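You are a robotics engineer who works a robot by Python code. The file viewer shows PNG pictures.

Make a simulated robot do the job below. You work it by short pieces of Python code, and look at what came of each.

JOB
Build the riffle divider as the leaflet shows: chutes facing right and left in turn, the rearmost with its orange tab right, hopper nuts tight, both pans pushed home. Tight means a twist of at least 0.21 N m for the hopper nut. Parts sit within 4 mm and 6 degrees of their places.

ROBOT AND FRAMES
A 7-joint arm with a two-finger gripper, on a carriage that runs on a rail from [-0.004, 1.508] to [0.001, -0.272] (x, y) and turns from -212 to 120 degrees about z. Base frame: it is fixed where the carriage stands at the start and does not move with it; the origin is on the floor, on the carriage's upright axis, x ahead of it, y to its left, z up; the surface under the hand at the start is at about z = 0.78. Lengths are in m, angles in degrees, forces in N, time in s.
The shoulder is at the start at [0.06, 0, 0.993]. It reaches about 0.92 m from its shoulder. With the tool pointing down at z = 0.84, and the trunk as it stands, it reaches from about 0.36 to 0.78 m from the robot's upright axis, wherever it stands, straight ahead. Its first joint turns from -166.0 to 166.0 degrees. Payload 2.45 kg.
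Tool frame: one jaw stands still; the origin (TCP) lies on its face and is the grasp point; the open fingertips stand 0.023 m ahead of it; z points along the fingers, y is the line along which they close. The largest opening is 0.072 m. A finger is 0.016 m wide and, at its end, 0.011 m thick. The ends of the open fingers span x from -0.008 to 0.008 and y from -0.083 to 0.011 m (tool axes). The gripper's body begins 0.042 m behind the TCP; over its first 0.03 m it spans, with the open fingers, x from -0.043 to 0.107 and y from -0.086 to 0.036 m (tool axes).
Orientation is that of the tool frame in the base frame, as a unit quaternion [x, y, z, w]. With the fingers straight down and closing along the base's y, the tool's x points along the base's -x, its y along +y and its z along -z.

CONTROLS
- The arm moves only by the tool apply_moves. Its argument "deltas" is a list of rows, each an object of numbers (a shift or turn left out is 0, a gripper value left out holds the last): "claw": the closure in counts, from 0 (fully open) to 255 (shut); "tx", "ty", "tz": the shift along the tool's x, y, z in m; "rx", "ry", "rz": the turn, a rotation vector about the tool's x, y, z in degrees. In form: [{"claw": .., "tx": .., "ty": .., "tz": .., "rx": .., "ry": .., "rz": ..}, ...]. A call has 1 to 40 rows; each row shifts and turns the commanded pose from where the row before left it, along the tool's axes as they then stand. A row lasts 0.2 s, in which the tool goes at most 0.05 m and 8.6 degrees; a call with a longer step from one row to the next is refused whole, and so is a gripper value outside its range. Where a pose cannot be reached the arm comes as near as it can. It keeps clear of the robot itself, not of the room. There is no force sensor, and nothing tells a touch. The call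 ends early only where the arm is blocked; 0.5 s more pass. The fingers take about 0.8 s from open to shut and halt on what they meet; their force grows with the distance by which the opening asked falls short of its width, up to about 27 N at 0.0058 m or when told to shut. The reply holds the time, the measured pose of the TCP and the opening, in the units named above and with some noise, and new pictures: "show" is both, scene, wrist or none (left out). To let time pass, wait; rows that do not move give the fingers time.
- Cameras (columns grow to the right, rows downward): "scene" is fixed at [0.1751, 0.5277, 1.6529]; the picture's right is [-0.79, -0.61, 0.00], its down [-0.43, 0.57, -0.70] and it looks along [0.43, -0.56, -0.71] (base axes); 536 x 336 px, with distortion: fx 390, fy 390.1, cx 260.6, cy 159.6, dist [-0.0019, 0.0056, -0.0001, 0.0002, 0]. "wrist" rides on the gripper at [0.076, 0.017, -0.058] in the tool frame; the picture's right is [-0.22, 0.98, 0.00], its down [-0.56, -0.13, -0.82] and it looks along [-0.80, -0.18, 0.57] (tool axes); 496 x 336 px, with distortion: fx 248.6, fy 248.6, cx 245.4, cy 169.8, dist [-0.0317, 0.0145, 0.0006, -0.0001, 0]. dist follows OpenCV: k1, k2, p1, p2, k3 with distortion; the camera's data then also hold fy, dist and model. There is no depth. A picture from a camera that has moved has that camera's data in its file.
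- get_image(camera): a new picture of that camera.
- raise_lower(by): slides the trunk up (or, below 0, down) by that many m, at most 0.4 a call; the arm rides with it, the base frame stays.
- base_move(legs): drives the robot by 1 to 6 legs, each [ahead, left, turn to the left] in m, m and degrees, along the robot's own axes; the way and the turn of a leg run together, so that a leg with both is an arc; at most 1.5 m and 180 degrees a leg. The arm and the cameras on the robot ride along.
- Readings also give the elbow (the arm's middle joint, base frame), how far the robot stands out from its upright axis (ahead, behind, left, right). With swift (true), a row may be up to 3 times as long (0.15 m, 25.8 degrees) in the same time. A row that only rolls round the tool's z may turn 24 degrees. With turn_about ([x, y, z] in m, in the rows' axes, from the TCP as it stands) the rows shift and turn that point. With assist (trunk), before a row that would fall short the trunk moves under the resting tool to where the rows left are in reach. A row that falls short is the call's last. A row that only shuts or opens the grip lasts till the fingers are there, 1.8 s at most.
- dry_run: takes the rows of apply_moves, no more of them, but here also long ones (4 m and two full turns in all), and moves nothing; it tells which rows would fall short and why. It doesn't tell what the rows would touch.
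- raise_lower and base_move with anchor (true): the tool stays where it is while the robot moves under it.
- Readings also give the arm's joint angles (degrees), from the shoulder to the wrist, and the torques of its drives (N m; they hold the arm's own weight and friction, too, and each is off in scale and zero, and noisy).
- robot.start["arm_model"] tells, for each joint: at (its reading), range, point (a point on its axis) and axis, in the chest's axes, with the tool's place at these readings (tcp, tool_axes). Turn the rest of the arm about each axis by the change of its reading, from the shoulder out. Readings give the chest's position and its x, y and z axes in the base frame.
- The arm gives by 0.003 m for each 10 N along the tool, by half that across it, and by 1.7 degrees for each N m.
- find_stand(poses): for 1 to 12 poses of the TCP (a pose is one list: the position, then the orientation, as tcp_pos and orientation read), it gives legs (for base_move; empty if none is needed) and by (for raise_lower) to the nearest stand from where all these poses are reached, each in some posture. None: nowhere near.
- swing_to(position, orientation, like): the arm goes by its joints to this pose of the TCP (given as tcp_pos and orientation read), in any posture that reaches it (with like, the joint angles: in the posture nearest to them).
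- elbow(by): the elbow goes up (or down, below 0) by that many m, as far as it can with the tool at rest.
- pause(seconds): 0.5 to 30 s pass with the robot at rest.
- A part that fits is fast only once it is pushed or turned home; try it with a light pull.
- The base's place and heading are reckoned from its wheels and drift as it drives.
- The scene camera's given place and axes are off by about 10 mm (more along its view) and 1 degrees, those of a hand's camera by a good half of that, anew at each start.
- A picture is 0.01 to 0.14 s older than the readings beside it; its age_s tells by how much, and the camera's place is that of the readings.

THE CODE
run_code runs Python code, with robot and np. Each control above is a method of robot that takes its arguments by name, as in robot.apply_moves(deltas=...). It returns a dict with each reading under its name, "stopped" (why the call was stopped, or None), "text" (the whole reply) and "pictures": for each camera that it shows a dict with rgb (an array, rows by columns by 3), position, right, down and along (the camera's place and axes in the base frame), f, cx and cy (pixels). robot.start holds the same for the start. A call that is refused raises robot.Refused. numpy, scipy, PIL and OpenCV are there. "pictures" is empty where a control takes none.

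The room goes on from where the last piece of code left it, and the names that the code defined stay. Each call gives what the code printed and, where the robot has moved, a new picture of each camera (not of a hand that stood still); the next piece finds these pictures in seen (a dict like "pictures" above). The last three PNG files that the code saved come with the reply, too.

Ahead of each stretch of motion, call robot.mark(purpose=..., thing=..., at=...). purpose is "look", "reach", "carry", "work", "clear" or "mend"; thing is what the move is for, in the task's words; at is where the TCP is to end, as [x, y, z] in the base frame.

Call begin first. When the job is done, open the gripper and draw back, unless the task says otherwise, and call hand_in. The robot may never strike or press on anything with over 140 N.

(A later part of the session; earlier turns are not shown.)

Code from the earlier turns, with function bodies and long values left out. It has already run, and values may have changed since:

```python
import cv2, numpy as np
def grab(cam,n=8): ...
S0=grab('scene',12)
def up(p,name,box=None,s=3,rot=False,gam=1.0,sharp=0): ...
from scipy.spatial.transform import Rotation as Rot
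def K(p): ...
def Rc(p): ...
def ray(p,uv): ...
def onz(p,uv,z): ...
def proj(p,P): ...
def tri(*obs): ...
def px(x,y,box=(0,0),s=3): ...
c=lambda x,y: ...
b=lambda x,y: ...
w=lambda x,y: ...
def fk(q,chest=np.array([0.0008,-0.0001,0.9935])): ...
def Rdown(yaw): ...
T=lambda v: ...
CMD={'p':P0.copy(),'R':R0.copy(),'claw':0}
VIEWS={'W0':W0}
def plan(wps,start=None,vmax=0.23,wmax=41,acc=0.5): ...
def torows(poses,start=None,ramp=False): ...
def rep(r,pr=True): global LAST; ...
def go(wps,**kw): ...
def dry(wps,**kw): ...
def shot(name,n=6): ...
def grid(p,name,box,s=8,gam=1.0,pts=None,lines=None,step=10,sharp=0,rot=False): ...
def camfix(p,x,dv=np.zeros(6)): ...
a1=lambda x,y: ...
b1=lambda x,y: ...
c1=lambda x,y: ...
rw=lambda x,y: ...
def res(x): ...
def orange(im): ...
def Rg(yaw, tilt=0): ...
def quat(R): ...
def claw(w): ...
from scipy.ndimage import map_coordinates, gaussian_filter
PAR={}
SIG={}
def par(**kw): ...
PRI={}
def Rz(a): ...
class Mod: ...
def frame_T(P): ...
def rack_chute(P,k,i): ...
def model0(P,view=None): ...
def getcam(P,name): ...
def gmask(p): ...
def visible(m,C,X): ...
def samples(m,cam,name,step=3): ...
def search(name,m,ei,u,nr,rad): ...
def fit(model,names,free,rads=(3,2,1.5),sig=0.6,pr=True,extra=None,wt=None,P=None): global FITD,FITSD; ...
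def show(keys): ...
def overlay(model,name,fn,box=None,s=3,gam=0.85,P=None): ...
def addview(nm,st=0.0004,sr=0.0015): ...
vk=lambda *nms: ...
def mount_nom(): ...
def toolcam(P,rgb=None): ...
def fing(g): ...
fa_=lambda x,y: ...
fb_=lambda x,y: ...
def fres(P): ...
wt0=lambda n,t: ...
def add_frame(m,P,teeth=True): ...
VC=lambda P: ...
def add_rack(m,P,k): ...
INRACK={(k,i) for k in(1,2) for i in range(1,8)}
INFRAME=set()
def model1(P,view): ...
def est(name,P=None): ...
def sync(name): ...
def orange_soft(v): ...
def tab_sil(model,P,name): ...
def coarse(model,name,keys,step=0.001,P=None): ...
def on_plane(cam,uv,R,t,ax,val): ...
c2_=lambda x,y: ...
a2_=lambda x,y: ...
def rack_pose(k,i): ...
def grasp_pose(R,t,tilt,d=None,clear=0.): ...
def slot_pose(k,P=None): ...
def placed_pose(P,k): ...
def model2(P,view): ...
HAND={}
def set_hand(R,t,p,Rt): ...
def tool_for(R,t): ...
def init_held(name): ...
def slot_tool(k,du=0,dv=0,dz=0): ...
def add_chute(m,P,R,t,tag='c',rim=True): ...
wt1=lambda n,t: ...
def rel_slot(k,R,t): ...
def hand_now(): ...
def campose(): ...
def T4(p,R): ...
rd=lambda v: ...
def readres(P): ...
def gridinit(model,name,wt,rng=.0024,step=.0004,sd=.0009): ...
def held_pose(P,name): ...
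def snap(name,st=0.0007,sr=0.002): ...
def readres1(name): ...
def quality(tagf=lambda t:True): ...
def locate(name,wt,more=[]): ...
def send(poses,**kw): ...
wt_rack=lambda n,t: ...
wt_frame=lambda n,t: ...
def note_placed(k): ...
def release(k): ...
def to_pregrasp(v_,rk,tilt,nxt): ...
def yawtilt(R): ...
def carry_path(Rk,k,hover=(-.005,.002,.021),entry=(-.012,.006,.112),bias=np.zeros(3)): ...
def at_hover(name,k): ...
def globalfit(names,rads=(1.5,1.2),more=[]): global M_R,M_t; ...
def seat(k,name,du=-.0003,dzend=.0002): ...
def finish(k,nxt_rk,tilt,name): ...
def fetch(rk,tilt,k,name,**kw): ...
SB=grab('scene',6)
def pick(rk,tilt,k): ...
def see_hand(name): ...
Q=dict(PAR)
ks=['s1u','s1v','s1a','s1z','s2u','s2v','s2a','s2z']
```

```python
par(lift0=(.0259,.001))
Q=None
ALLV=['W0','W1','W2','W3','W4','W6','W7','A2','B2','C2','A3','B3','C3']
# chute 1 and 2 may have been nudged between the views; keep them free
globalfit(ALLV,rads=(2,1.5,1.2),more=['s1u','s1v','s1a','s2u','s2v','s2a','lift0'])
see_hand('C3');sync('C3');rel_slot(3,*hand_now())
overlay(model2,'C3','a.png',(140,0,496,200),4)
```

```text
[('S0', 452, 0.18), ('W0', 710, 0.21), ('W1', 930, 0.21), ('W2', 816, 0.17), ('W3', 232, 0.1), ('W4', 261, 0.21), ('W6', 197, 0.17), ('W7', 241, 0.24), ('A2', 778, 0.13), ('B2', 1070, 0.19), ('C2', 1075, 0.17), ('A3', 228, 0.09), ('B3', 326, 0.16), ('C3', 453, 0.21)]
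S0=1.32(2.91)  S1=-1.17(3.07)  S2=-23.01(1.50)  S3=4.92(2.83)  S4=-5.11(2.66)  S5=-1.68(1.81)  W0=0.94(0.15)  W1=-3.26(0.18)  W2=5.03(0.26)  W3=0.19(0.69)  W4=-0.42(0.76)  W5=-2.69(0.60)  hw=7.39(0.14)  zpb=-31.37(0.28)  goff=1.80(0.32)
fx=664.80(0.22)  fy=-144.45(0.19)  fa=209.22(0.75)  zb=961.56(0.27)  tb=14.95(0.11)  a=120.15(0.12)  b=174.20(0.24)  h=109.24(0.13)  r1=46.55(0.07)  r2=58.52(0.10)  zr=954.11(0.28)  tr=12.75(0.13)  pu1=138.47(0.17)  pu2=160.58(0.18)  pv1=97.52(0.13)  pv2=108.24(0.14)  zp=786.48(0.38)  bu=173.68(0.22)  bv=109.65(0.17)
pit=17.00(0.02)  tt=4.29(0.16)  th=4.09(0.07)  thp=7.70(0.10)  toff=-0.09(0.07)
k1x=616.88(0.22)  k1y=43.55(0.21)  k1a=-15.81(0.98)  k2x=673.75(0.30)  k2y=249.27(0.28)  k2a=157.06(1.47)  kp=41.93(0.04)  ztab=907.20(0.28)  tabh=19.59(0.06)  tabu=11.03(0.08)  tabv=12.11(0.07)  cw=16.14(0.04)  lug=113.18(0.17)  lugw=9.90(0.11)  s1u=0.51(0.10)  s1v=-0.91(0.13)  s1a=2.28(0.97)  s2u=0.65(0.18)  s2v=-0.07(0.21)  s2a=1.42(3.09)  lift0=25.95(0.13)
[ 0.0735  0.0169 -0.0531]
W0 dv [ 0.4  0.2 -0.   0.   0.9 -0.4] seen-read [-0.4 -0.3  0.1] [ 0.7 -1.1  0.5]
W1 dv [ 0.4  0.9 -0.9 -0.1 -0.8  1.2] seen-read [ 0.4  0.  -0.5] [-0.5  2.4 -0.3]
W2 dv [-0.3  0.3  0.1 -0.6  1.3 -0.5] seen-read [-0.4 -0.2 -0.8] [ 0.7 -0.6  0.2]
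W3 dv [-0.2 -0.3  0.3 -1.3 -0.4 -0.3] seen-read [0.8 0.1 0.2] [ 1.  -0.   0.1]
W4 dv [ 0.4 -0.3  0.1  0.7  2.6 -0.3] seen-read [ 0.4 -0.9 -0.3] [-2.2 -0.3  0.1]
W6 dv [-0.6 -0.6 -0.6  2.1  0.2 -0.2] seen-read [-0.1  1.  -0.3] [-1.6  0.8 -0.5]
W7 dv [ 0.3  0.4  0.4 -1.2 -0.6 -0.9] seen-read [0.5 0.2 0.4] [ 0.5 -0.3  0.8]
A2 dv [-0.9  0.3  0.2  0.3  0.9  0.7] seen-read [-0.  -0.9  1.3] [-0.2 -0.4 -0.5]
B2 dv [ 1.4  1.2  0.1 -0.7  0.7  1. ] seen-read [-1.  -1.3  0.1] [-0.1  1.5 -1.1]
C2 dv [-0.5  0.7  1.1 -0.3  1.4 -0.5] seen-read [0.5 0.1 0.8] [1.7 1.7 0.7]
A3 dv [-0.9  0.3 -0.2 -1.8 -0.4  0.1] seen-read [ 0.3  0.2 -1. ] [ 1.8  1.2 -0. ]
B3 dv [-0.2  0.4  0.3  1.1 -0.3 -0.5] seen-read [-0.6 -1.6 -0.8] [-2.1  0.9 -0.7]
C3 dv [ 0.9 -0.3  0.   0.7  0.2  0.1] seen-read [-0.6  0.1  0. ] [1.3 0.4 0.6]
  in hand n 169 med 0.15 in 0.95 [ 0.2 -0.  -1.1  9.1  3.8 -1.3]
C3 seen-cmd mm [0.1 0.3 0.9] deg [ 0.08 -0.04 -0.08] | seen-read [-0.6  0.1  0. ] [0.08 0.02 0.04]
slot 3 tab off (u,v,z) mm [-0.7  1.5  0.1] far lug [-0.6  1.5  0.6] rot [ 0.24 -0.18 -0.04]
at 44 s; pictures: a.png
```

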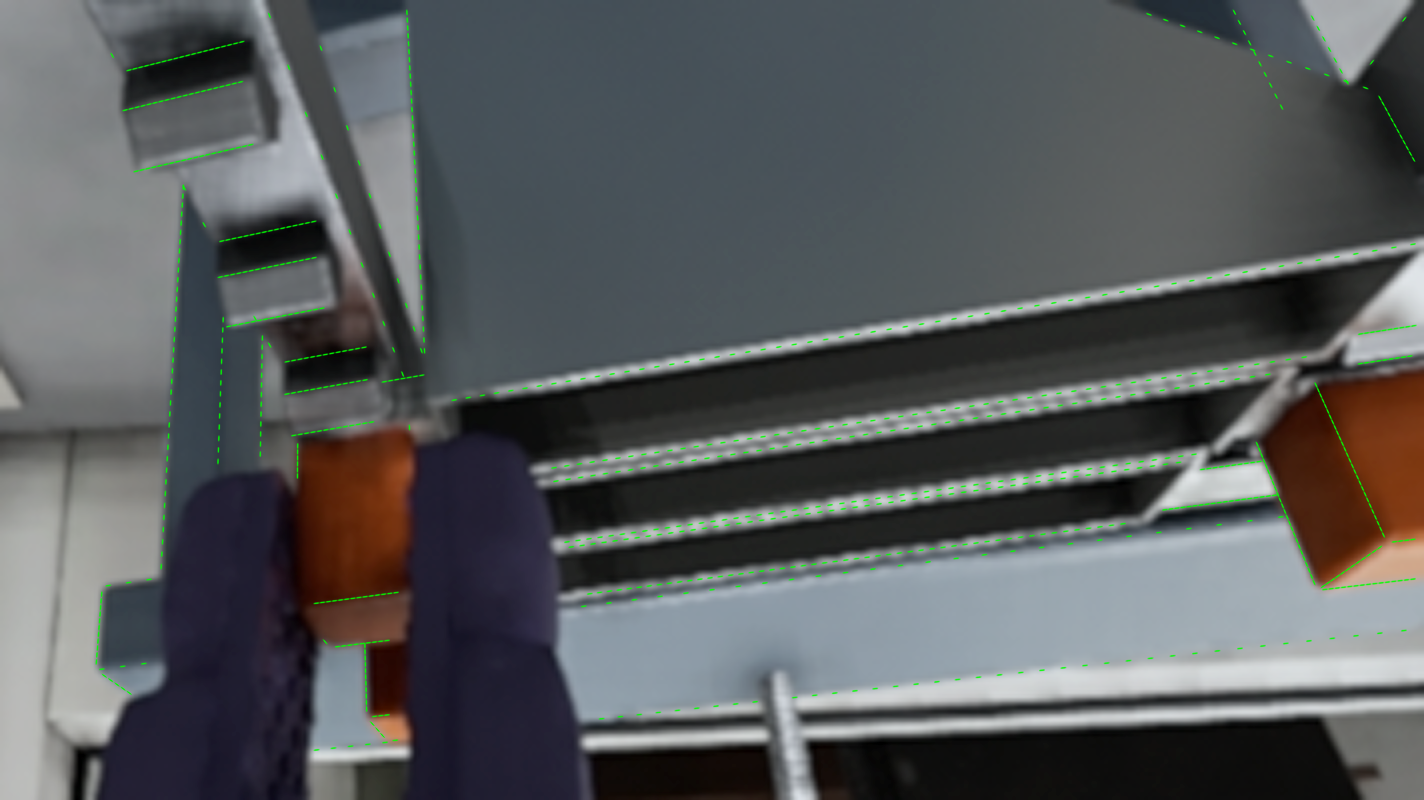

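```python
def unsync(name,f=.5):
    v=VIEWS[name];p,R=est(name);return v['cp']+(p-v['cp'])*f
def finish(k,nxt_rk,tilt,name,last):
    R,t=hand_now();h=t[2]-slot_pose(k)[1][2];note_placed(k);v_=R[:,1]
    press=est(last)[0][2]-VIEWS[last]['cp'][2]
    ps=[];p=CMD['p'].copy()
    if h>.0012: p=p-[0,0,h];ps.append((p,CMD['R'],255))
    elif press>.0018: CMD['p']=p-[0,0,press-.0005];ps.append((p,CMD['R'],255))
    robot.mark(purpose='clear',thing='chute %d'%k,at=(p+[0,0,.03]).tolist())
    send(ps+[(p,CMD['R'],claw(.024))])
    if nxt_rk is None: return v_
    wp,pg=to_pregrasp(v_,nxt_rk,tilt,k+1);r=robot.dry_run(deltas=torows(plan(wp)));print(r['text']);assert 'every row' in r['text']
    robot.mark(purpose='reach',thing='chute %d'%(k+1),at=pg.tolist())
    go(wp);snap(name);locate(name,wt_rack)
finish(3,(1,6),-8,'A4','C3');overlay(model2,'A4','a.png',(0,0,496,280),2)
```

```text
t 45.0 tcp [ 0.7433 -0.1753  0.9884] err mm [ 0.5 -0.2 -1. ] rot err [ 0.02  0.33 -0.13] grip 0.0241 stopped None
   q [24.9, 57.6, 20.1, 60.1, -29.9, 60.6, -36.7] tau [-0.55, -30.2, 2.46, -7.9, 0.04, -0.19, -0.1]
every row is in reach
t 47.8 tcp [0.536  0.0545 0.9416] err mm [-0.4  0.8  0.1] rot err [0.07 0.26 0.21] grip 0.0241 stopped None
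   q [4.4, 41.1, 14.9, 105.6, -25.7, 50.3, 5.0] tau [-0.52, -23.93, 1.07, -5.18, 0.0, 0.27, 0.0]
  locate A4 n 623 med 0.14 in 0.96 dv [-0.  -0.6  0.1 -0.1  0.6 -1.8] sd [0.1 0.2 0.1 0.7 0.7 0.7]
A4 seen-cmd mm [-0.   0.9  0.6] deg [0.08 0.25 0.13] | seen-read [0.3 0.1 0.5] [ 0.01 -0.01 -0.08]
at 48 s; pictures: scene, wrist, a.png
```

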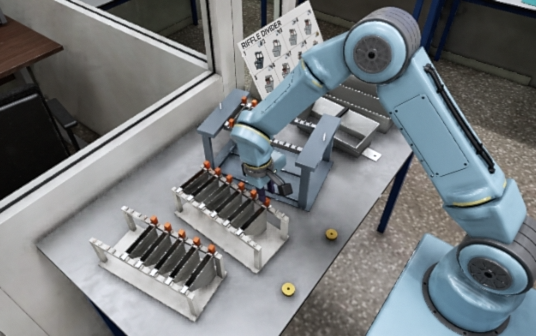

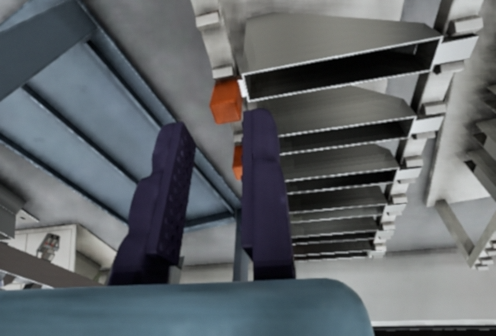

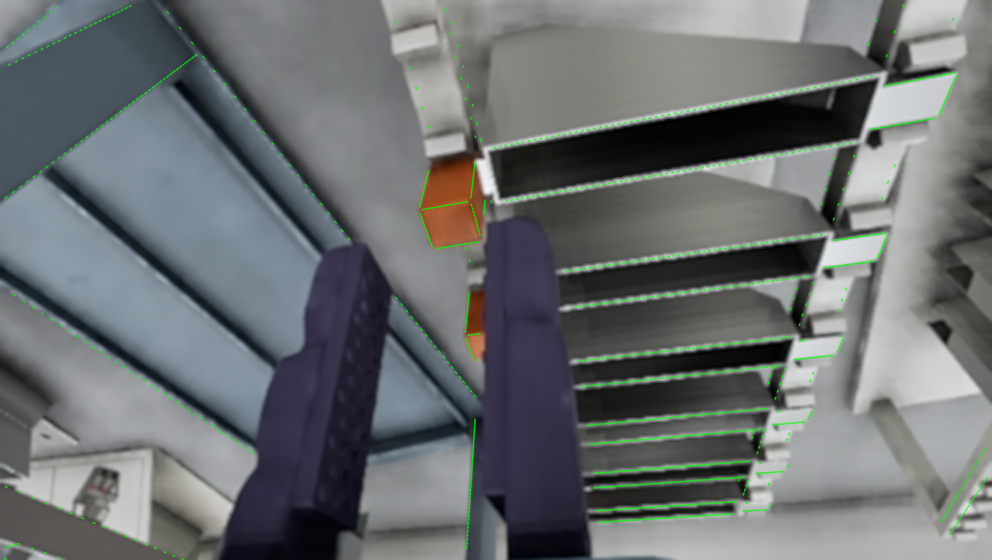

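```python
def sane(k):
    R,t=hand_now();Rs,ts=slot_pose(k);o=Rz(PAR['fa']).T@(t-ts);d,r=FITD[0]
    return -.010<o[0]<-.002 and abs(o[1])<.005 and .016<o[2]<.027 and np.median(np.abs(r))<.35 and len(r)>150
def do(rk,tilt,k):
    fetch(rk,tilt,k,'B%d'%k,hover=(-.006,.002,.022));assert sane(k)
    ok=seat(k,'C%d'%k,dzend=-.0002);overlay(model2,'C%d'%k,'a.png',(100,0,496,240),3);return ok
do((1,6),-8,4)
```

```text
t 49.4 tcp [0.5365 0.0516 0.9152] err mm [ 0.2  0.6 -0.3] rot err [0.07 0.26 0.21] grip 0.0117 stopped None
   q [4.3, 44.0, 14.1, 105.8, -25.6, 46.7, 6.1] tau [-0.45, -24.03, 1.63, -4.74, 0.05, 0.19, -0.04]
30 every row is in reach
t 55.9 tcp [ 0.7068 -0.0898  1.0092] err mm [ 2.4 -0.4 -1.2] rot err [-0.03 -0.19  0.21] grip 0.0117 stopped None
   q [-2.6, 50.3, -21.6, 72.0, 6.8, 63.8, 126.8] tau [-0.09, -29.23, -2.63, -7.06, 0.34, -0.13, -0.05]
  in hand n 161 med 0.12 in 0.91 [-0.7 -0.   0.1 -0.4 -1.   0.7]
  locate B4 n 903 med 0.19 in 0.88 dv [ 0.8  1.1 -0.2 -0.3 -0.1 -1.2] sd [0.1 0.2 0.1 0.6 0.7 0.5]
B4 seen-cmd mm [ 1.3 -1.2 -0.5] deg [-0.12 -0.13  0.16] | seen-read [-1.  -0.7  0.6] [-0.09  0.06 -0.04]
slot 4 tab off (u,v,z) mm [-4.2 -3.4 21.5] far lug [-3.9 -3.4 21.7] rot [-0.12 -0.04  0.2 ]
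t 57.1 tcp [ 0.7077 -0.0861  0.9894] err mm [-1.2  0.3  1.3] rot err [-0.13  0.09 -0.22] grip 0.0117 stopped None
   q [-3.0, 51.9, -21.4, 72.5, 8.3, 61.3, 127.8] tau [0.6, -28.46, -3.62, -6.12, -0.07, 0.29, 0.03]
  in hand n 135 med 0.12 in 0.95 [-0.9  0.   0.2 -0.9 -1.2  0.7]
  locate C4 n 861 med 0.25 in 0.82 dv [-0.9 -0.2  1.7 -1.5 -4.  -1.2] sd [0.1 0.2 0.2 0.6 0.8 0.6]
C4 seen-cmd mm [-1.4 -0.5  1.7] deg [-0.27 -0.08 -0.26] | seen-read [-0.2 -0.7  0.4] [-0.14 -0.17 -0.04]
slot 4 tab off (u,v,z) mm [-1.6 -0.3  1.6] far lug [-2.1 -0.3  2.1] rot [-0.25 -0.01 -0.25]
NOT SEATED
at 57 s; pictures: scene, wrist, a.png
```

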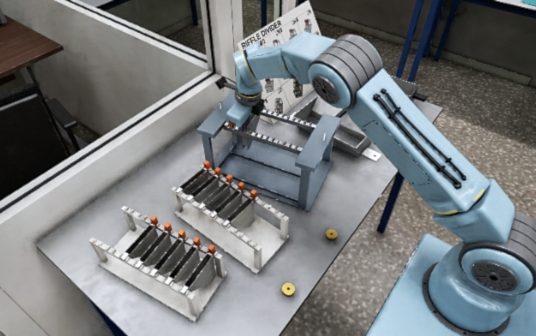

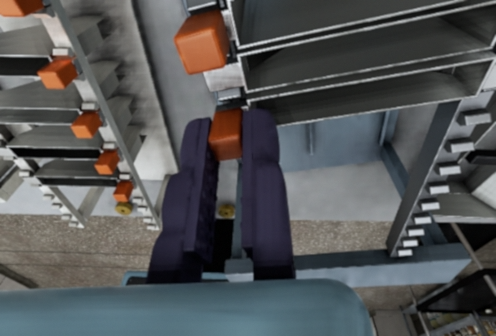

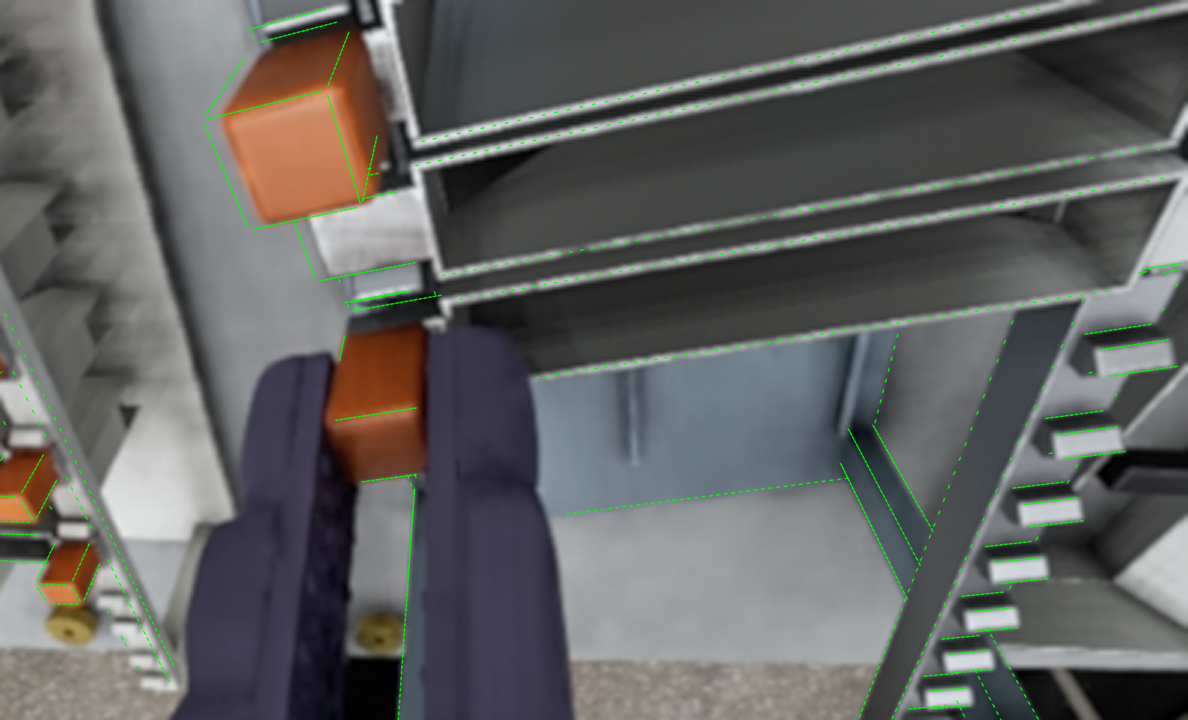

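```python
def chute_search(name,k):
    """1-D search of a placed chute's sideways offset on its tab and lug edges"""
    v=VIEWS[name];cam=getcam(PAR,name);m=model2(PAR,name);ei,tt,u,nr=samples(m,cam,name,step=2)
    V=m.verts();E=np.array(m.E);X=V[E[ei,0]]*(1-tt)+V[E[ei,1]]*tt;R,t=placed_pose(PAR,k);loc=(X-t)@R
    ok=np.array([m.tag[j] in('ptab','plug') for j in ei])&(np.abs(loc[:,0])<.0075)
    if ok.sum()<8:return
    X,u,nr=X[ok],u[ok],nr[ok];im=gaussian_filter(v['rgb'].astype(np.float32),(.8,.8,0));gy,gx=np.gradient(im,axis=(0,1));d=Rz(PAR['fa'])[:,1]
    cs=np.arange(-.0022,.00221,.0002);sc=[]
    for c_ in cs:
        q=proj(cam,X+d*(c_-PAR['s%dv'%k]));f=lambda a:map_coordinates(a,[q[:,1],q[:,0]],order=1,mode='nearest')
        sc.append(np.sqrt(np.sqrt(sum((f(gx[...,c])*nr[:,0]+f(gy[...,c])*nr[:,1])**2 for c in range(3)))).sum())
    if max(sc)>1.08*np.median(sc): PAR['s%dv'%k]=PRI['s%dv'%k]=cs[int(np.argmax(sc))]
wt_fixed=lambda n,t:t in('beam','rail','post','tooth','ridge','ctab','crim','plate')
def locate_frame(name):
    ks=sorted(INFRAME)[-7:]
    for j in ks:
        for c_,s_ in zip('uva',(.0006,.0008,.006)): SIG['s%d%s'%(j,c_)]=s_
    gridinit(model2,name,wt_fixed)
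    fit(model2,[name],vk(name),rads=(2,1.5),wt=wt_fixed,extra=readres1(name),pr=False);n0=quality()
    for j in ks: chute_search(name,j)
    more=['s%d%s'%(j,c_) for j in ks for c_ in 'uva']
    fit(model2,[name],vk(name)+more,rads=(2.5,1.5,1.2),wt=lambda n,t:wt_frame(n,t) or t=='plate',extra=readres1(name),pr=False)
    print('  locate',name,n0,'->',quality(),'dv',np.round([PAR[k]*1e3 for k in vk(name)],1),'sd',np.round([FITSD[k]*1e3 for k in vk(name)],1))
    print('  placed',{j:np.round([PAR['s%d%s'%(j,c_)]*1e3 for c_ in 'uva'],1).tolist() for j in ks[-4:]})
for k_ in vk('C4'):PAR[k_]=0
locate_frame('C4');sync('C4');rel_slot(4,*hand_now());overlay(model2,'C4','a.png',(140,0,496,240),4)
```

```text
locate C4 n 795 med 0.34 in 0.73 -> n 1009 med 0.25 in 0.80 dv [-0.5  0.4  2.6 -1.  -5.9 -0.2] sd [0.1 0.2 0.1 0.6 0.7 0.5]
  placed {1: [-0.1, -0.4, -0.6], 2: [0.8, -0.9, -2.2], 3: [-0.4, 0.1, -3.9]}
C4 seen-cmd mm [0.5 0.6 0.7] deg [ 0.03 -0.11  0.06] | seen-read [ 0.3 -0.1  1.1] [-0.11 -0.28  0.02]
slot 4 tab off (u,v,z) mm [-1.   0.2  2.3] far lug [-1.3  0.2  2.7] rot [-0.24 -0.12 -0.19]
at 57 s; pictures: a.png
```

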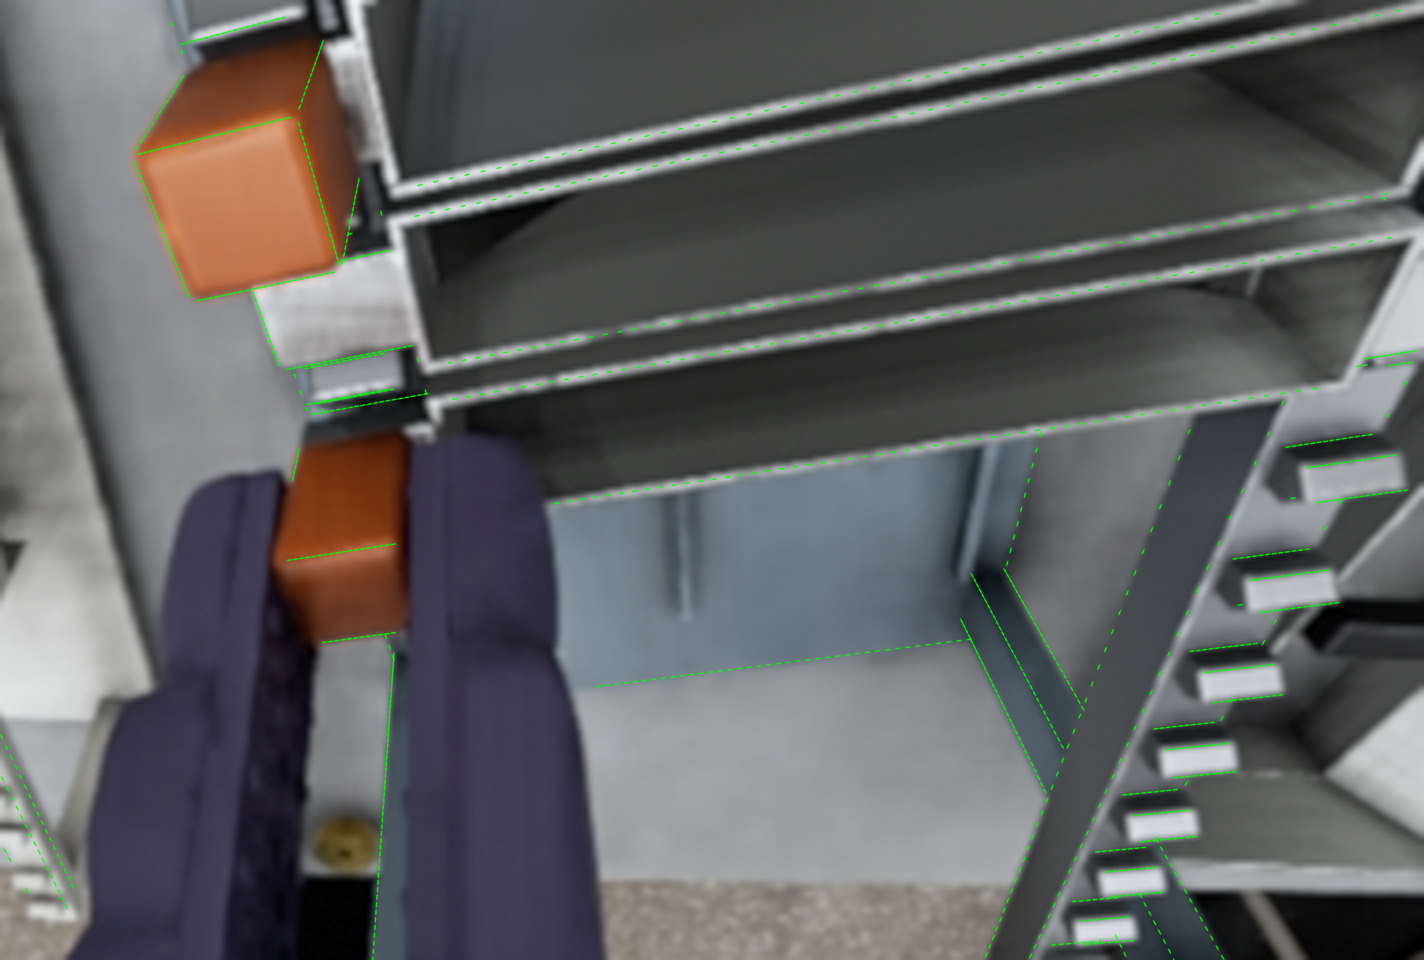

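```python
SB=grab('scene',6);SB['rack']=set(INRACK);SB['frame']=set(INFRAME);VIEWS['SB']=SB
for nm in ['B2','C2','A4','B4','C4']:
    Q=dict(PAR)
    fit(model2,[nm],vk(nm)+['fx','fy','fa'],rads=(2.5,1.5,1.2),wt=wt_fixed,extra=readres1(nm),pr=False,P=Q)
    print(nm,quality(),'dv',np.round([Q[k]*1e3 for k in vk(nm)],1),'frame',np.round([(Q[k]-PAR[k])*1e3 for k in('fx','fy','fa')],1),np.round([FITSD[k]*1e3 for k in('fx','fy','fa')],1),VIEWS[nm]['age_s'])
for nm in ['S0','SB']:
    Q=dict(PAR);fit(model2,[nm],['fx','fy','fa'],rads=(1.5,1.2),wt=lambda n,t:t in('beam','post','plate'),pr=False,P=Q)
    print(nm,quality(),'frame',np.round([(Q[k]-PAR[k])*1e3 for k in('fx','fy','fa')],1),np.round([FITSD[k]*1e3 for k in('fx','fy','fa')],1))
overlay(model2,'C4','a.png',s=3)
```

```text
B2 n 925 med 0.21 in 0.87 dv [ 1.3  1.1  0.2 -0.7  0.5  0.5] frame [-0.1  0.  -0.3] [0.2 0.2 1.1] 0.136
C2 n 913 med 0.19 in 0.88 dv [-0.5  0.7  1.1 -0.4  1.5 -0.7] frame [-0.1 -0.  -0.2] [0.2 0.2 1.1] 0.121
A4 n 603 med 0.11 in 0.97 dv [ 0.  -0.6 -0.  -0.4  0.1 -1.1] frame [ 0.2 -0.1 -1.7] [0.3 0.3 1.8] 0.141
B4 n 744 med 0.21 in 0.87 dv [ 0.9  1.  -0.3  0.2  0.3 -1.1] frame [ 0.3  0.  -0.9] [0.3 0.3 1.4] 0.133
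C4 n 767 med 0.31 in 0.76 dv [-0.4  0.9  1.9 -0.4 -4.3  0.2] frame [0.6 1.1 1.1] [0.3 0.3 1.5] 0.134
S0 n 236 med 0.18 in 0.86 frame [ 0.1 -0.2  1.2] [0.4 0.6 2.8]
SB n 209 med 0.22 in 0.83 frame [ 0.2 -0.3  0.7] [0.4 0.6 3.4]
at 57 s; pictures: a.png
```

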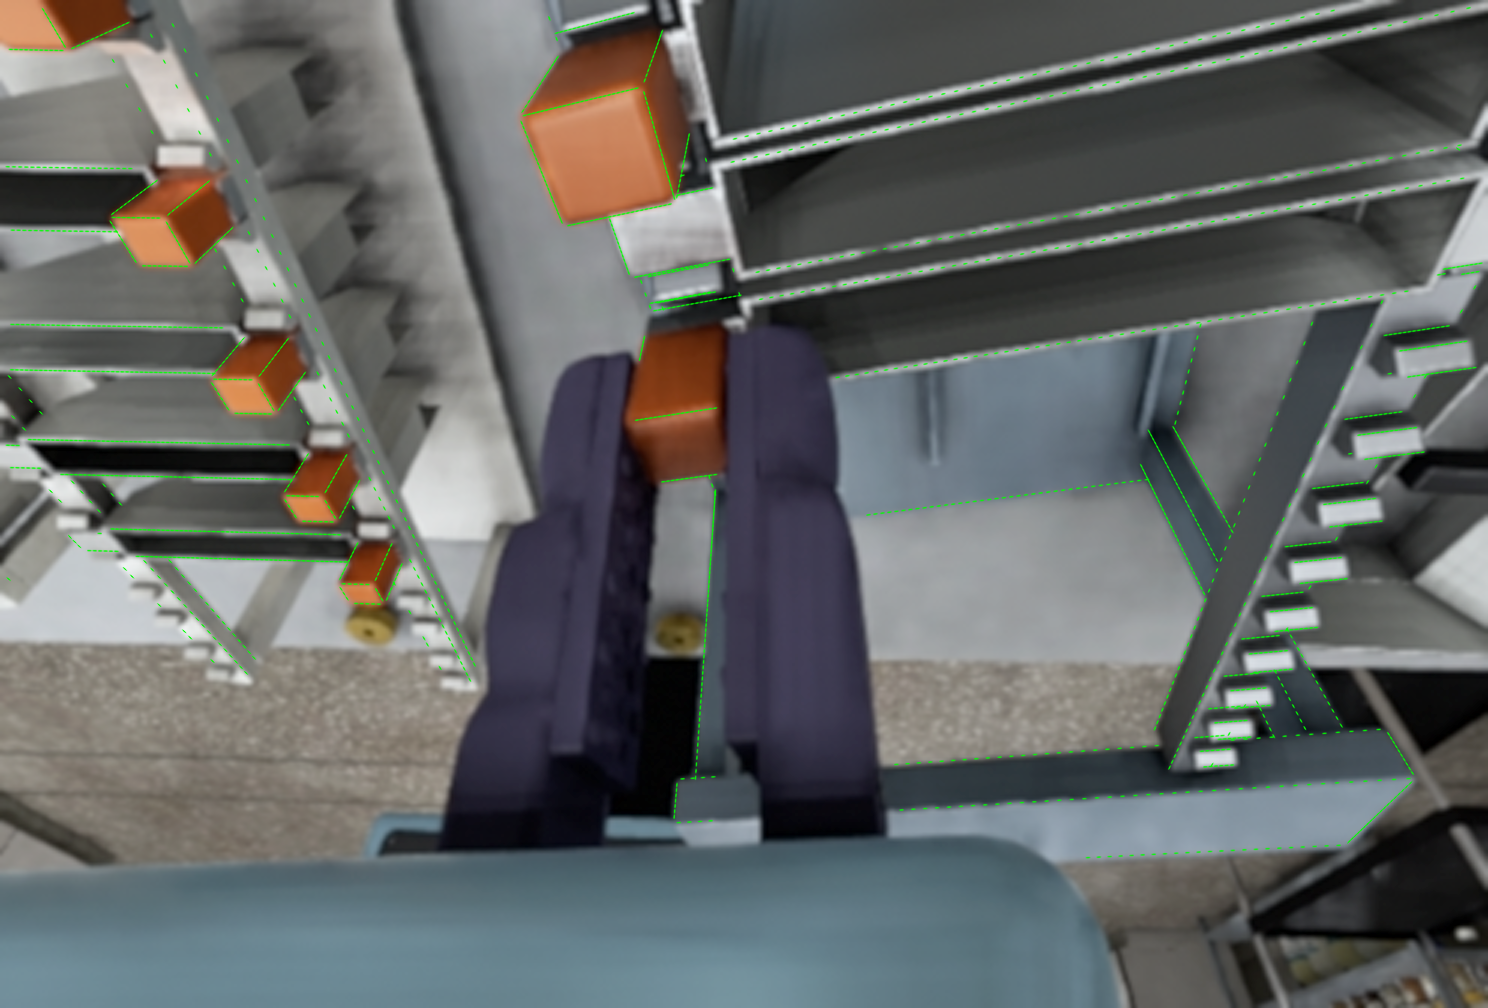

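```python
def at_hover(name,k):
    snap(name);see_hand(name);locate_frame(name);sync(name);rel_slot(k,*hand_now())
CMD['p'],CMD['R']=VIEWS['C4']['cp'].copy(),VIEWS['C4']['cR'].copy()
rep(robot.pause(seconds=0.5));at_hover('D4',4);overlay(model2,'D4','a.png',(140,0,496,240),3)
```

```text
t 57.6 tcp [ 0.7076 -0.0861  0.9893] err mm [-1.3  0.3  1.2] rot err [-0.13  0.09 -0.22] grip 0.0117 stopped None
   q [-3.0, 52.0, -21.3, 72.5, 8.4, 61.3, 127.7] tau [0.62, -28.36, -3.64, -5.66, -0.15, 0.39, 0.0]
  in hand n 137 med 0.15 in 0.93 [-0.8  0.   0.1 -2.  -2.1  0.9]
  locate D4 n 789 med 0.23 in 0.81 -> n 1023 med 0.19 in 0.86 dv [-0.1  1.2  0.1  0.6 -0.2  0.9] sd [0.1 0.2 0.1 0.6 0.6 0.5]
  placed {1: [-0.1, -0.4, -0.6], 2: [0.5, -0.5, -0.4], 3: [-0.5, 0.6, -3.1]}
D4 seen-cmd mm [-0.9  1.   0.3] deg [-0.1   0.1  -0.13] | seen-read [ 0.4  0.7 -0.9] [0.03 0.01 0.09]
slot 4 tab off (u,v,z) mm [-0.8  1.1  0.2] far lug [-1.1  1.1  0.2] rot [ 0.02  0.18 -0.12]
at 58 s; pictures: scene, wrist, a.png
```

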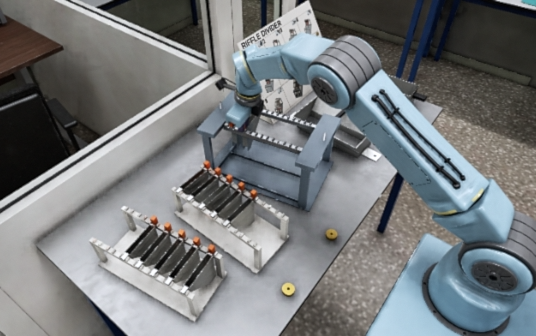

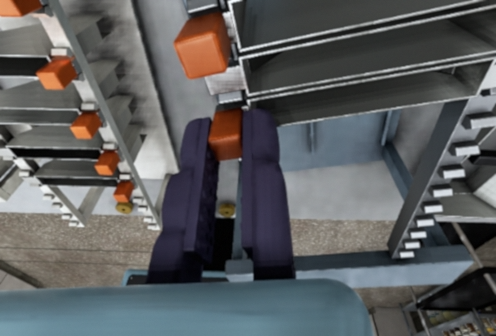

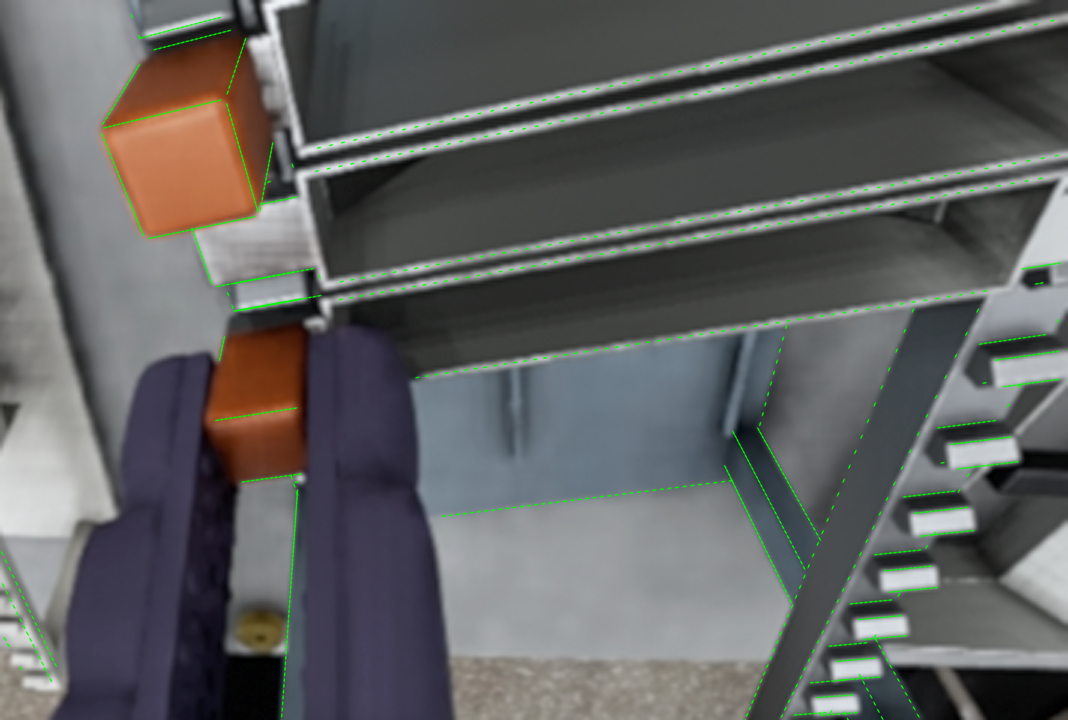

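```python
def go(wps,settle=2,**kw):
    ps=plan(wps,**kw);return send(ps+[ps[-1]]*settle)
def fetch(rk,tilt,k,name,**kw):
    Rk=pick(rk,tilt,k);wp=carry_path(Rk,k,**kw);ps=plan(wp);ps+=[ps[-1]]*2;assert len(ps)<=40
    r=robot.dry_run(deltas=torows(ps));print(len(ps),r['text']);assert 'every row' in r['text']
    robot.mark(purpose='carry',thing='chute %d'%k,at=slot_tool(k)[0].tolist())
    send(ps);at_hover(name,k)
finish(4,(2,3),8,'A5','D4');overlay(model2,'A5','b.png',(100,0,496,200),2)
d,r=FITD[0];assert np.median(np.abs(r))<.25 and len(r)>150
do((2,3),8,5)
```

```text
t 58.1 tcp [ 0.707  -0.0873  0.9888] err mm [-1.  -1.9  0.4] rot err [-0.03 -0.01 -0.09] grip 0.0241 stopped None
   q [-2.9, 51.8, -21.3, 72.9, 8.5, 61.0, 127.6] tau [-0.87, -28.02, -3.11, -7.29, 0.19, 0.09, 0.06]
every row is in reach
t 63.9 tcp [0.7109 0.2627 0.9435] err mm [ 0.3 -1.4  2. ] rot err [ 0.15  0.31 -0.02] grip 0.0241 stopped None
   q [-15.9, 62.1, 15.4, 57.3, -36.1, 64.5, 5.8] tau [-0.49, -31.14, 1.23, -7.04, -0.04, -0.16, -0.03]
  locate A5 n 270 med 0.12 in 0.94 dv [-0.2 -0.2  0.9 -0.9 -0.2 -1. ] sd [0.2 0.1 0.2 0.9 1.2 0.9]
A5 seen-cmd mm [-0.1 -1.6  1.2] deg [ 0.19  0.25 -0.07] | seen-read [-0.4 -0.2 -0.8] [ 0.03 -0.06 -0.05]
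t 65.3 tcp [0.7116 0.2615 0.915 ] err mm [ 0.6  0.  -0.5] rot err [-0.18  0.17 -0.04] grip 0.0119 stopped None
   q [-16.1, 64.4, 14.9, 57.3, -35.9, 61.8, 7.0] tau [-0.7, -32.06, 1.51, -7.0, 0.02, -0.21, -0.03]
23 every row is in reach
t 70.0 tcp [ 0.7078 -0.182   1.0099] err mm [ 1.   0.2 -0.5] rot err [-0.24  0.02 -0.38] grip 0.0119 stopped None
   q [25.5, 53.2, 18.4, 65.1, -31.6, 66.2, -38.0] tau [-0.69, -30.23, 1.9, -7.4, -0.02, -0.18, -0.06]
  in hand n 189 med 0.12 in 0.83 [-0.5  0.   0.3  0.9  1.6  0.4]
  locate B5 n 234 med 0.18 in 0.85 -> n 508 med 0.19 in 0.88 dv [-0.9  0.4  0.3  0.2  0.5 -0.2] sd [0.1 0.2 0.2 0.9 1.1 0.8]
  placed {1: [-0.2, -0.4, -0.8], 2: [0.7, 0.1, 1.6], 3: [-0.7, 2.2, -2.6], 4: [-0.6, 1.6, -1.7]}
B5 seen-cmd mm [ 0.6  0.  -1.1] deg [-0.23 -0.04 -0.29] | seen-read [-0.4 -0.2 -0.6] [ 0.01 -0.05  0.09]
slot 5 tab off (u,v,z) mm [-5.9  1.9 21.2] far lug [-5.4  1.9 20.9] rot [-0.18  0.1  -0.27]
t 71.5 tcp [ 0.7141 -0.1815  0.9896] err mm [0.9 1.4 1.7] rot err [0.11 0.03 0.12] grip 0.0119 stopped None
   q [25.4, 55.5, 18.4, 64.0, -31.3, 64.9, -38.2] tau [-0.68, -29.58, 1.91, -7.22, 0.1, -0.23, -0.01]
  in hand n 181 med 0.14 in 0.96 [-0.5  0.   0.3  1.8  1.1  0.2]
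  locate C5 n 220 med 0.31 in 0.72 -> n 637 med 0.22 in 0.87 dv [ 0.3  0.1 -0.7 -1.4 -1.1 -0.4] sd [0.1 0.1 0.2 0.9 1.  1. ]
  placed {1: [-0.2, -0.4, 0.1], 2: [0.8, 0.1, 0.8], 3: [-0.4, 1.2, -2.6], 4: [-0.7, 1.6, -1.4]}
C5 seen-cmd mm [-0.1  0.5  1.2] deg [0.14 0.04 0.17] | seen-read [-1.  -0.9 -0.5] [0.03 0.   0.05]
slot 5 tab off (u,v,z) mm [-0.3  0.5  0.9] far lug [-0.6  0.5  1.3] rot [ 0.2  -0.02  0.17]
seated
at 72 s; pictures: scene, wrist, b.png, a.png
```

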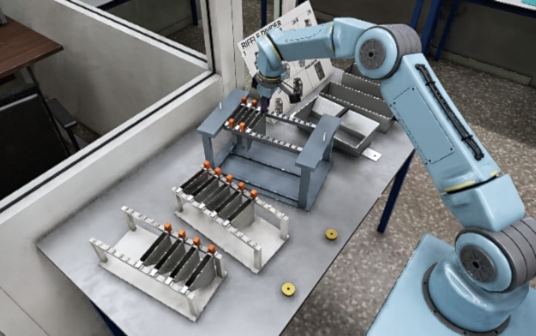

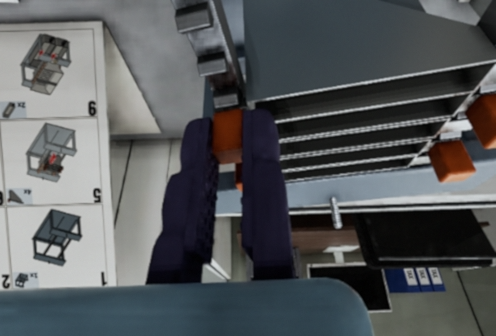

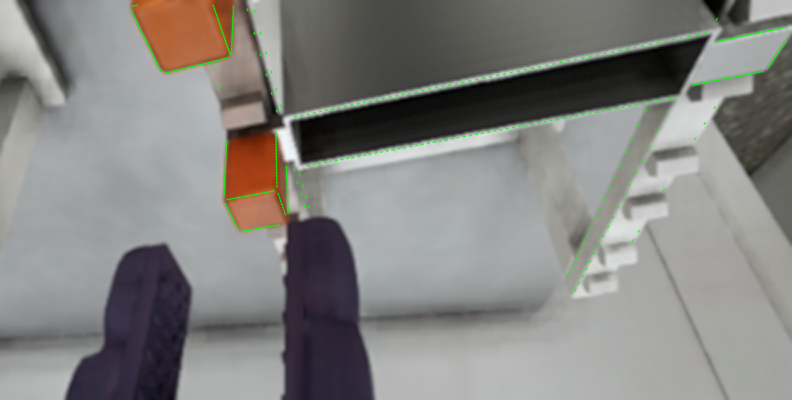

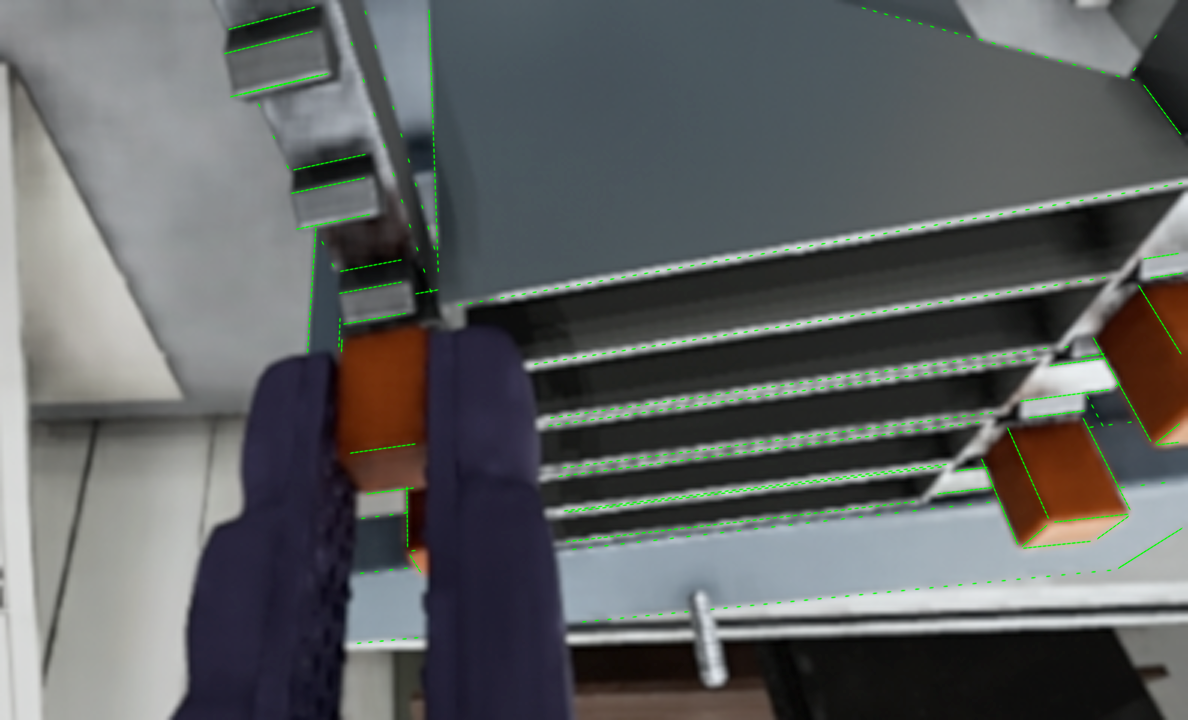

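```python
def half(name,f=.55):
    v=VIEWS[name];p,R=est(name);CMD['p']=v['cp']+(p-v['cp'])*f
    CMD['R']=Rot.from_rotvec(Rot.from_matrix(R@v['cR'].T).as_rotvec()*f).as_matrix()@v['cR']
def do(rk,tilt,k):
    d,r=FITD[0];assert np.median(np.abs(r))<.25 and len(r)>150
    fetch(rk,tilt,k,'B%d'%k,hover=(-.006,.002,.022));assert sane(k);half('B%d'%k)
    ok=seat(k,'C%d'%k,du=-.0001,dzend=-.0003);overlay(model2,'C%d'%k,'a.png',(100,0,496,240),3);return ok
finish(5,(1,5),-6,'A6','C5');do((1,5),-6,6)
```

```text
t 72.1 tcp [ 0.7142 -0.1816  0.9894] err mm [1.1 0.8 0.3] rot err [-0.03 -0.   -0.05] grip 0.0241 stopped None
   q [25.3, 55.5, 18.4, 64.0, -31.3, 64.8, -38.2] tau [-0.23, -29.6, 1.96, -7.31, 0.02, -0.09, -0.07]
every row is in reach
t 74.8 tcp [0.5761 0.0513 0.9429] err mm [-1.4 -1.8  1.4] rot err [ 0.06 -0.38 -0.13] grip 0.0241 stopped None
   q [3.7, 43.9, 13.8, 98.3, -26.0, 52.5, 2.9] tau [-1.01, -24.25, 1.13, -5.68, 0.0, 0.06, 0.02]
  locate A6 n 588 med 0.11 in 0.98 dv [-1.3  0.4  0.3 -0.9  1.2  0.3] sd [0.1 0.2 0.2 0.7 0.9 0.7]
A6 seen-cmd mm [-0.4 -0.9  1. ] deg [ 0.14 -0.3  -0.06] | seen-read [ 1.   0.9 -0.4] [0.09 0.08 0.07]
t 76.2 tcp [0.5781 0.0515 0.9165] err mm [0.6 1.1 1. ] rot err [-0.28  0.2  -0.11] grip 0.0118 stopped None
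   q [3.2, 46.9, 12.9, 98.1, -26.0, 49.8, 4.2] tau [-0.79, -25.11, 1.21, -5.53, -0.05, 0.16, 0.09]
32 every row is in reach
t 82.7 tcp [ 0.6709 -0.0955  1.0099] err mm [-1.1  0.7 -0.4] rot err [-0.09  0.34  0.08] grip 0.0118 stopped None
   q [-4.3, 47.1, -24.0, 79.7, 8.0, 62.1, 124.7] tau [-0.29, -28.02, -3.22, -7.3, 0.14, 0.09, -0.06]
  in hand n 168 med 0.11 in 0.92 [ 0.4  0.1  0.5 -0.  -1.6  0.4]
  locate B6 n 609 med 0.25 in 0.78 -> n 774 med 0.21 in 0.84 dv [-0.8  0.5 -0.7 -0.  -0.9 -1.4] sd [0.1 0.2 0.1 0.7 0.7 0.5]
  placed {2: [0.1, 0.0, 1.6], 3: [-0.7, 1.6, -0.7], 4: [-0.9, 1.2, 1.2], 5: [-0.5, -0.2, 1.3]}
B6 seen-cmd mm [-0.5  1.1 -1.1] deg [-0.12  0.26  0.11] | seen-read [ 0.6  0.4 -0.7] [-0.02 -0.08  0.02]
slot 6 tab off (u,v,z) mm [-6.7 -0.9 21.4] far lug [-6.4 -0.9 21.5] rot [-0.06  0.37  0.13]
t 84.0 tcp [ 0.6779 -0.093   0.9893] err mm [ 0.3 -0.1  1.8] rot err [ 0.04  0.1  -0.  ] grip 0.0118 stopped None
   q [-3.9, 49.4, -23.3, 79.0, 9.9, 59.8, 125.0] tau [-0.48, -27.7, -2.9, -7.38, 0.18, 0.0, -0.09]
  in hand n 72 med 0.12 in 0.96 [ 0.4  0.   0.5  2.3 -0.6 -0.1]
  locate C6 n 643 med 0.25 in 0.79 -> n 920 med 0.22 in 0.85 dv [-0.6  1.6  0.6 -0.8 -0.1 -1.2] sd [0.1 0.2 0.1 0.6 0.6 0.5]
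  placed {2: [0.1, 0.0, 1.6], 3: [-0.6, 0.6, -4.1], 4: [-0.8, 1.2, 1.9], 5: [0.2, 0.1, 3.9]}
C6 seen-cmd mm [ 0.9 -0.3  0.3] deg [0.11 0.04 0.08] | seen-read [ 0.6 -0.2 -1.4] [ 0.06 -0.06  0.08]
slot 6 tab off (u,v,z) mm [ 0.7 -0.4  0.1] far lug [ 0.8 -0.4  0.1] rot [-0.02 -0.03  0.05]
seated
at 84 s; pictures: scene, wrist, a.png
```

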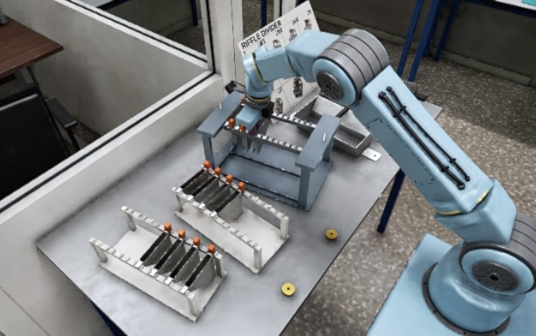

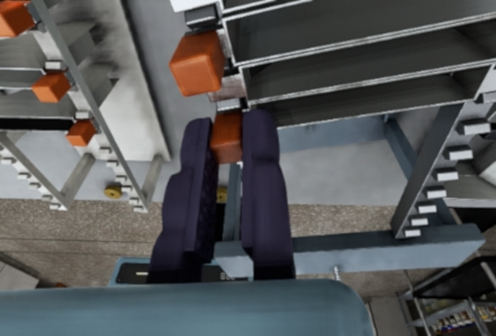

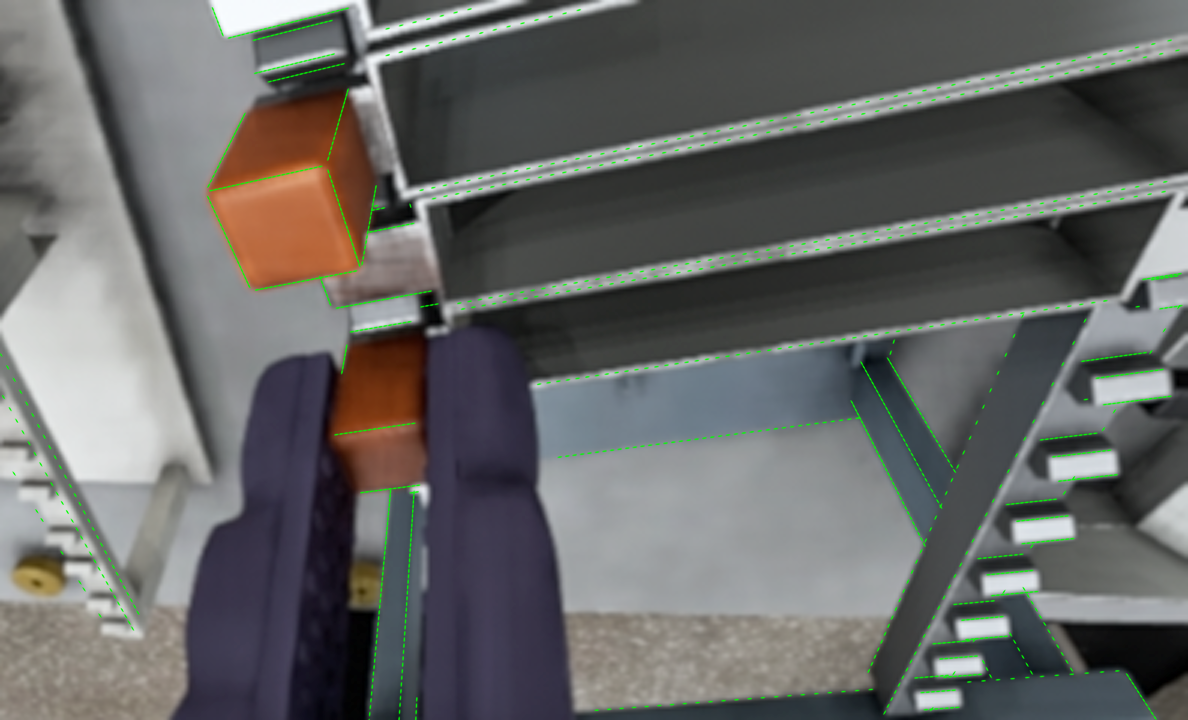

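```python
def boxpts(lo,hi,d=.006):
    ax=[np.linspace(a,b,max(2,int(np.ceil((b-a)/d))+1)) for a,b in zip(lo,hi)];G=np.stack(np.meshgrid(*ax,indexing='ij'),-1).reshape(-1,3)
    return G[(np.isclose(G,lo)|np.isclose(G,hi)).any(1)]
BODY=np.vstack([boxpts([-.043,-.086,-.072],[.043,.036,-.042]),boxpts([.043,-.005,-.085],[.107,.036,-.042]),boxpts([-.06,-.05,-.2],[.05,.05,-.072],.012)])
def fingpts(g): return np.vstack([boxpts([-.008,0,-.042],[.008,.011,.023],.004),boxpts([-.008,-g-.011,-.042],[.008,-g,.023],.004)])
def mindist(X,B):
    best=(9,None)
    for j,(R,t,lo,hi) in enumerate(B):
        o=(X-t)@R;d=np.maximum(lo-o,o-hi);d=np.where((d<0).all(1),d.max(1),np.linalg.norm(np.maximum(d,0),axis=1)).min()
        if d<best[0]:best=(d,j)
    return best
def world_boxes(skip=()):
    VIEWS['Sx']=dict(S0);VIEWS['Sx'].update(rack=set(INRACK)-set(skip),frame=set(INFRAME));return model2(PAR,'Sx').B
def clearance(ps,B,pts=None):
    out=[]
    for p,R,c_ in ps:
        g=.072*(1-c_/255);a=mindist((BODY if pts is None else pts)@R.T+p,B);b_=mindist(fingpts(max(g,.012))@R.T+p,B);out.append((round(a[0]*1e3),round(b_[0]*1e3)))
    return out
INFRAME.add(6)
wp,pg=to_pregrasp(hand_now()[0][:,1],(1,1),22,7);ps=plan(wp,start={**CMD,'claw':claw(.024)});pg0,Rt=grasp_pose(*rack_chute(PAR,1,1),22)
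print(clearance(ps+[(pg0,Rt,claw(.02))],world_boxes([(1,1)])))
INFRAME.discard(6)
```

```text
[(59, 2), (77, 12), (83, 18), (87, 22), (91, 27), (96, 33), (100, 38), (104, 44), (108, 51), (112, 58), (116, 66), (120, 74), (122, 79), (122, 79), (121, 80), (118, 81), (115, 81), (110, 76), (101, 67), (87, 53), (68, 38), (49, 31), (37, 32), (32, 29), (7, 3)]
at 84 s; pictures: none, as the robot has not moved
```

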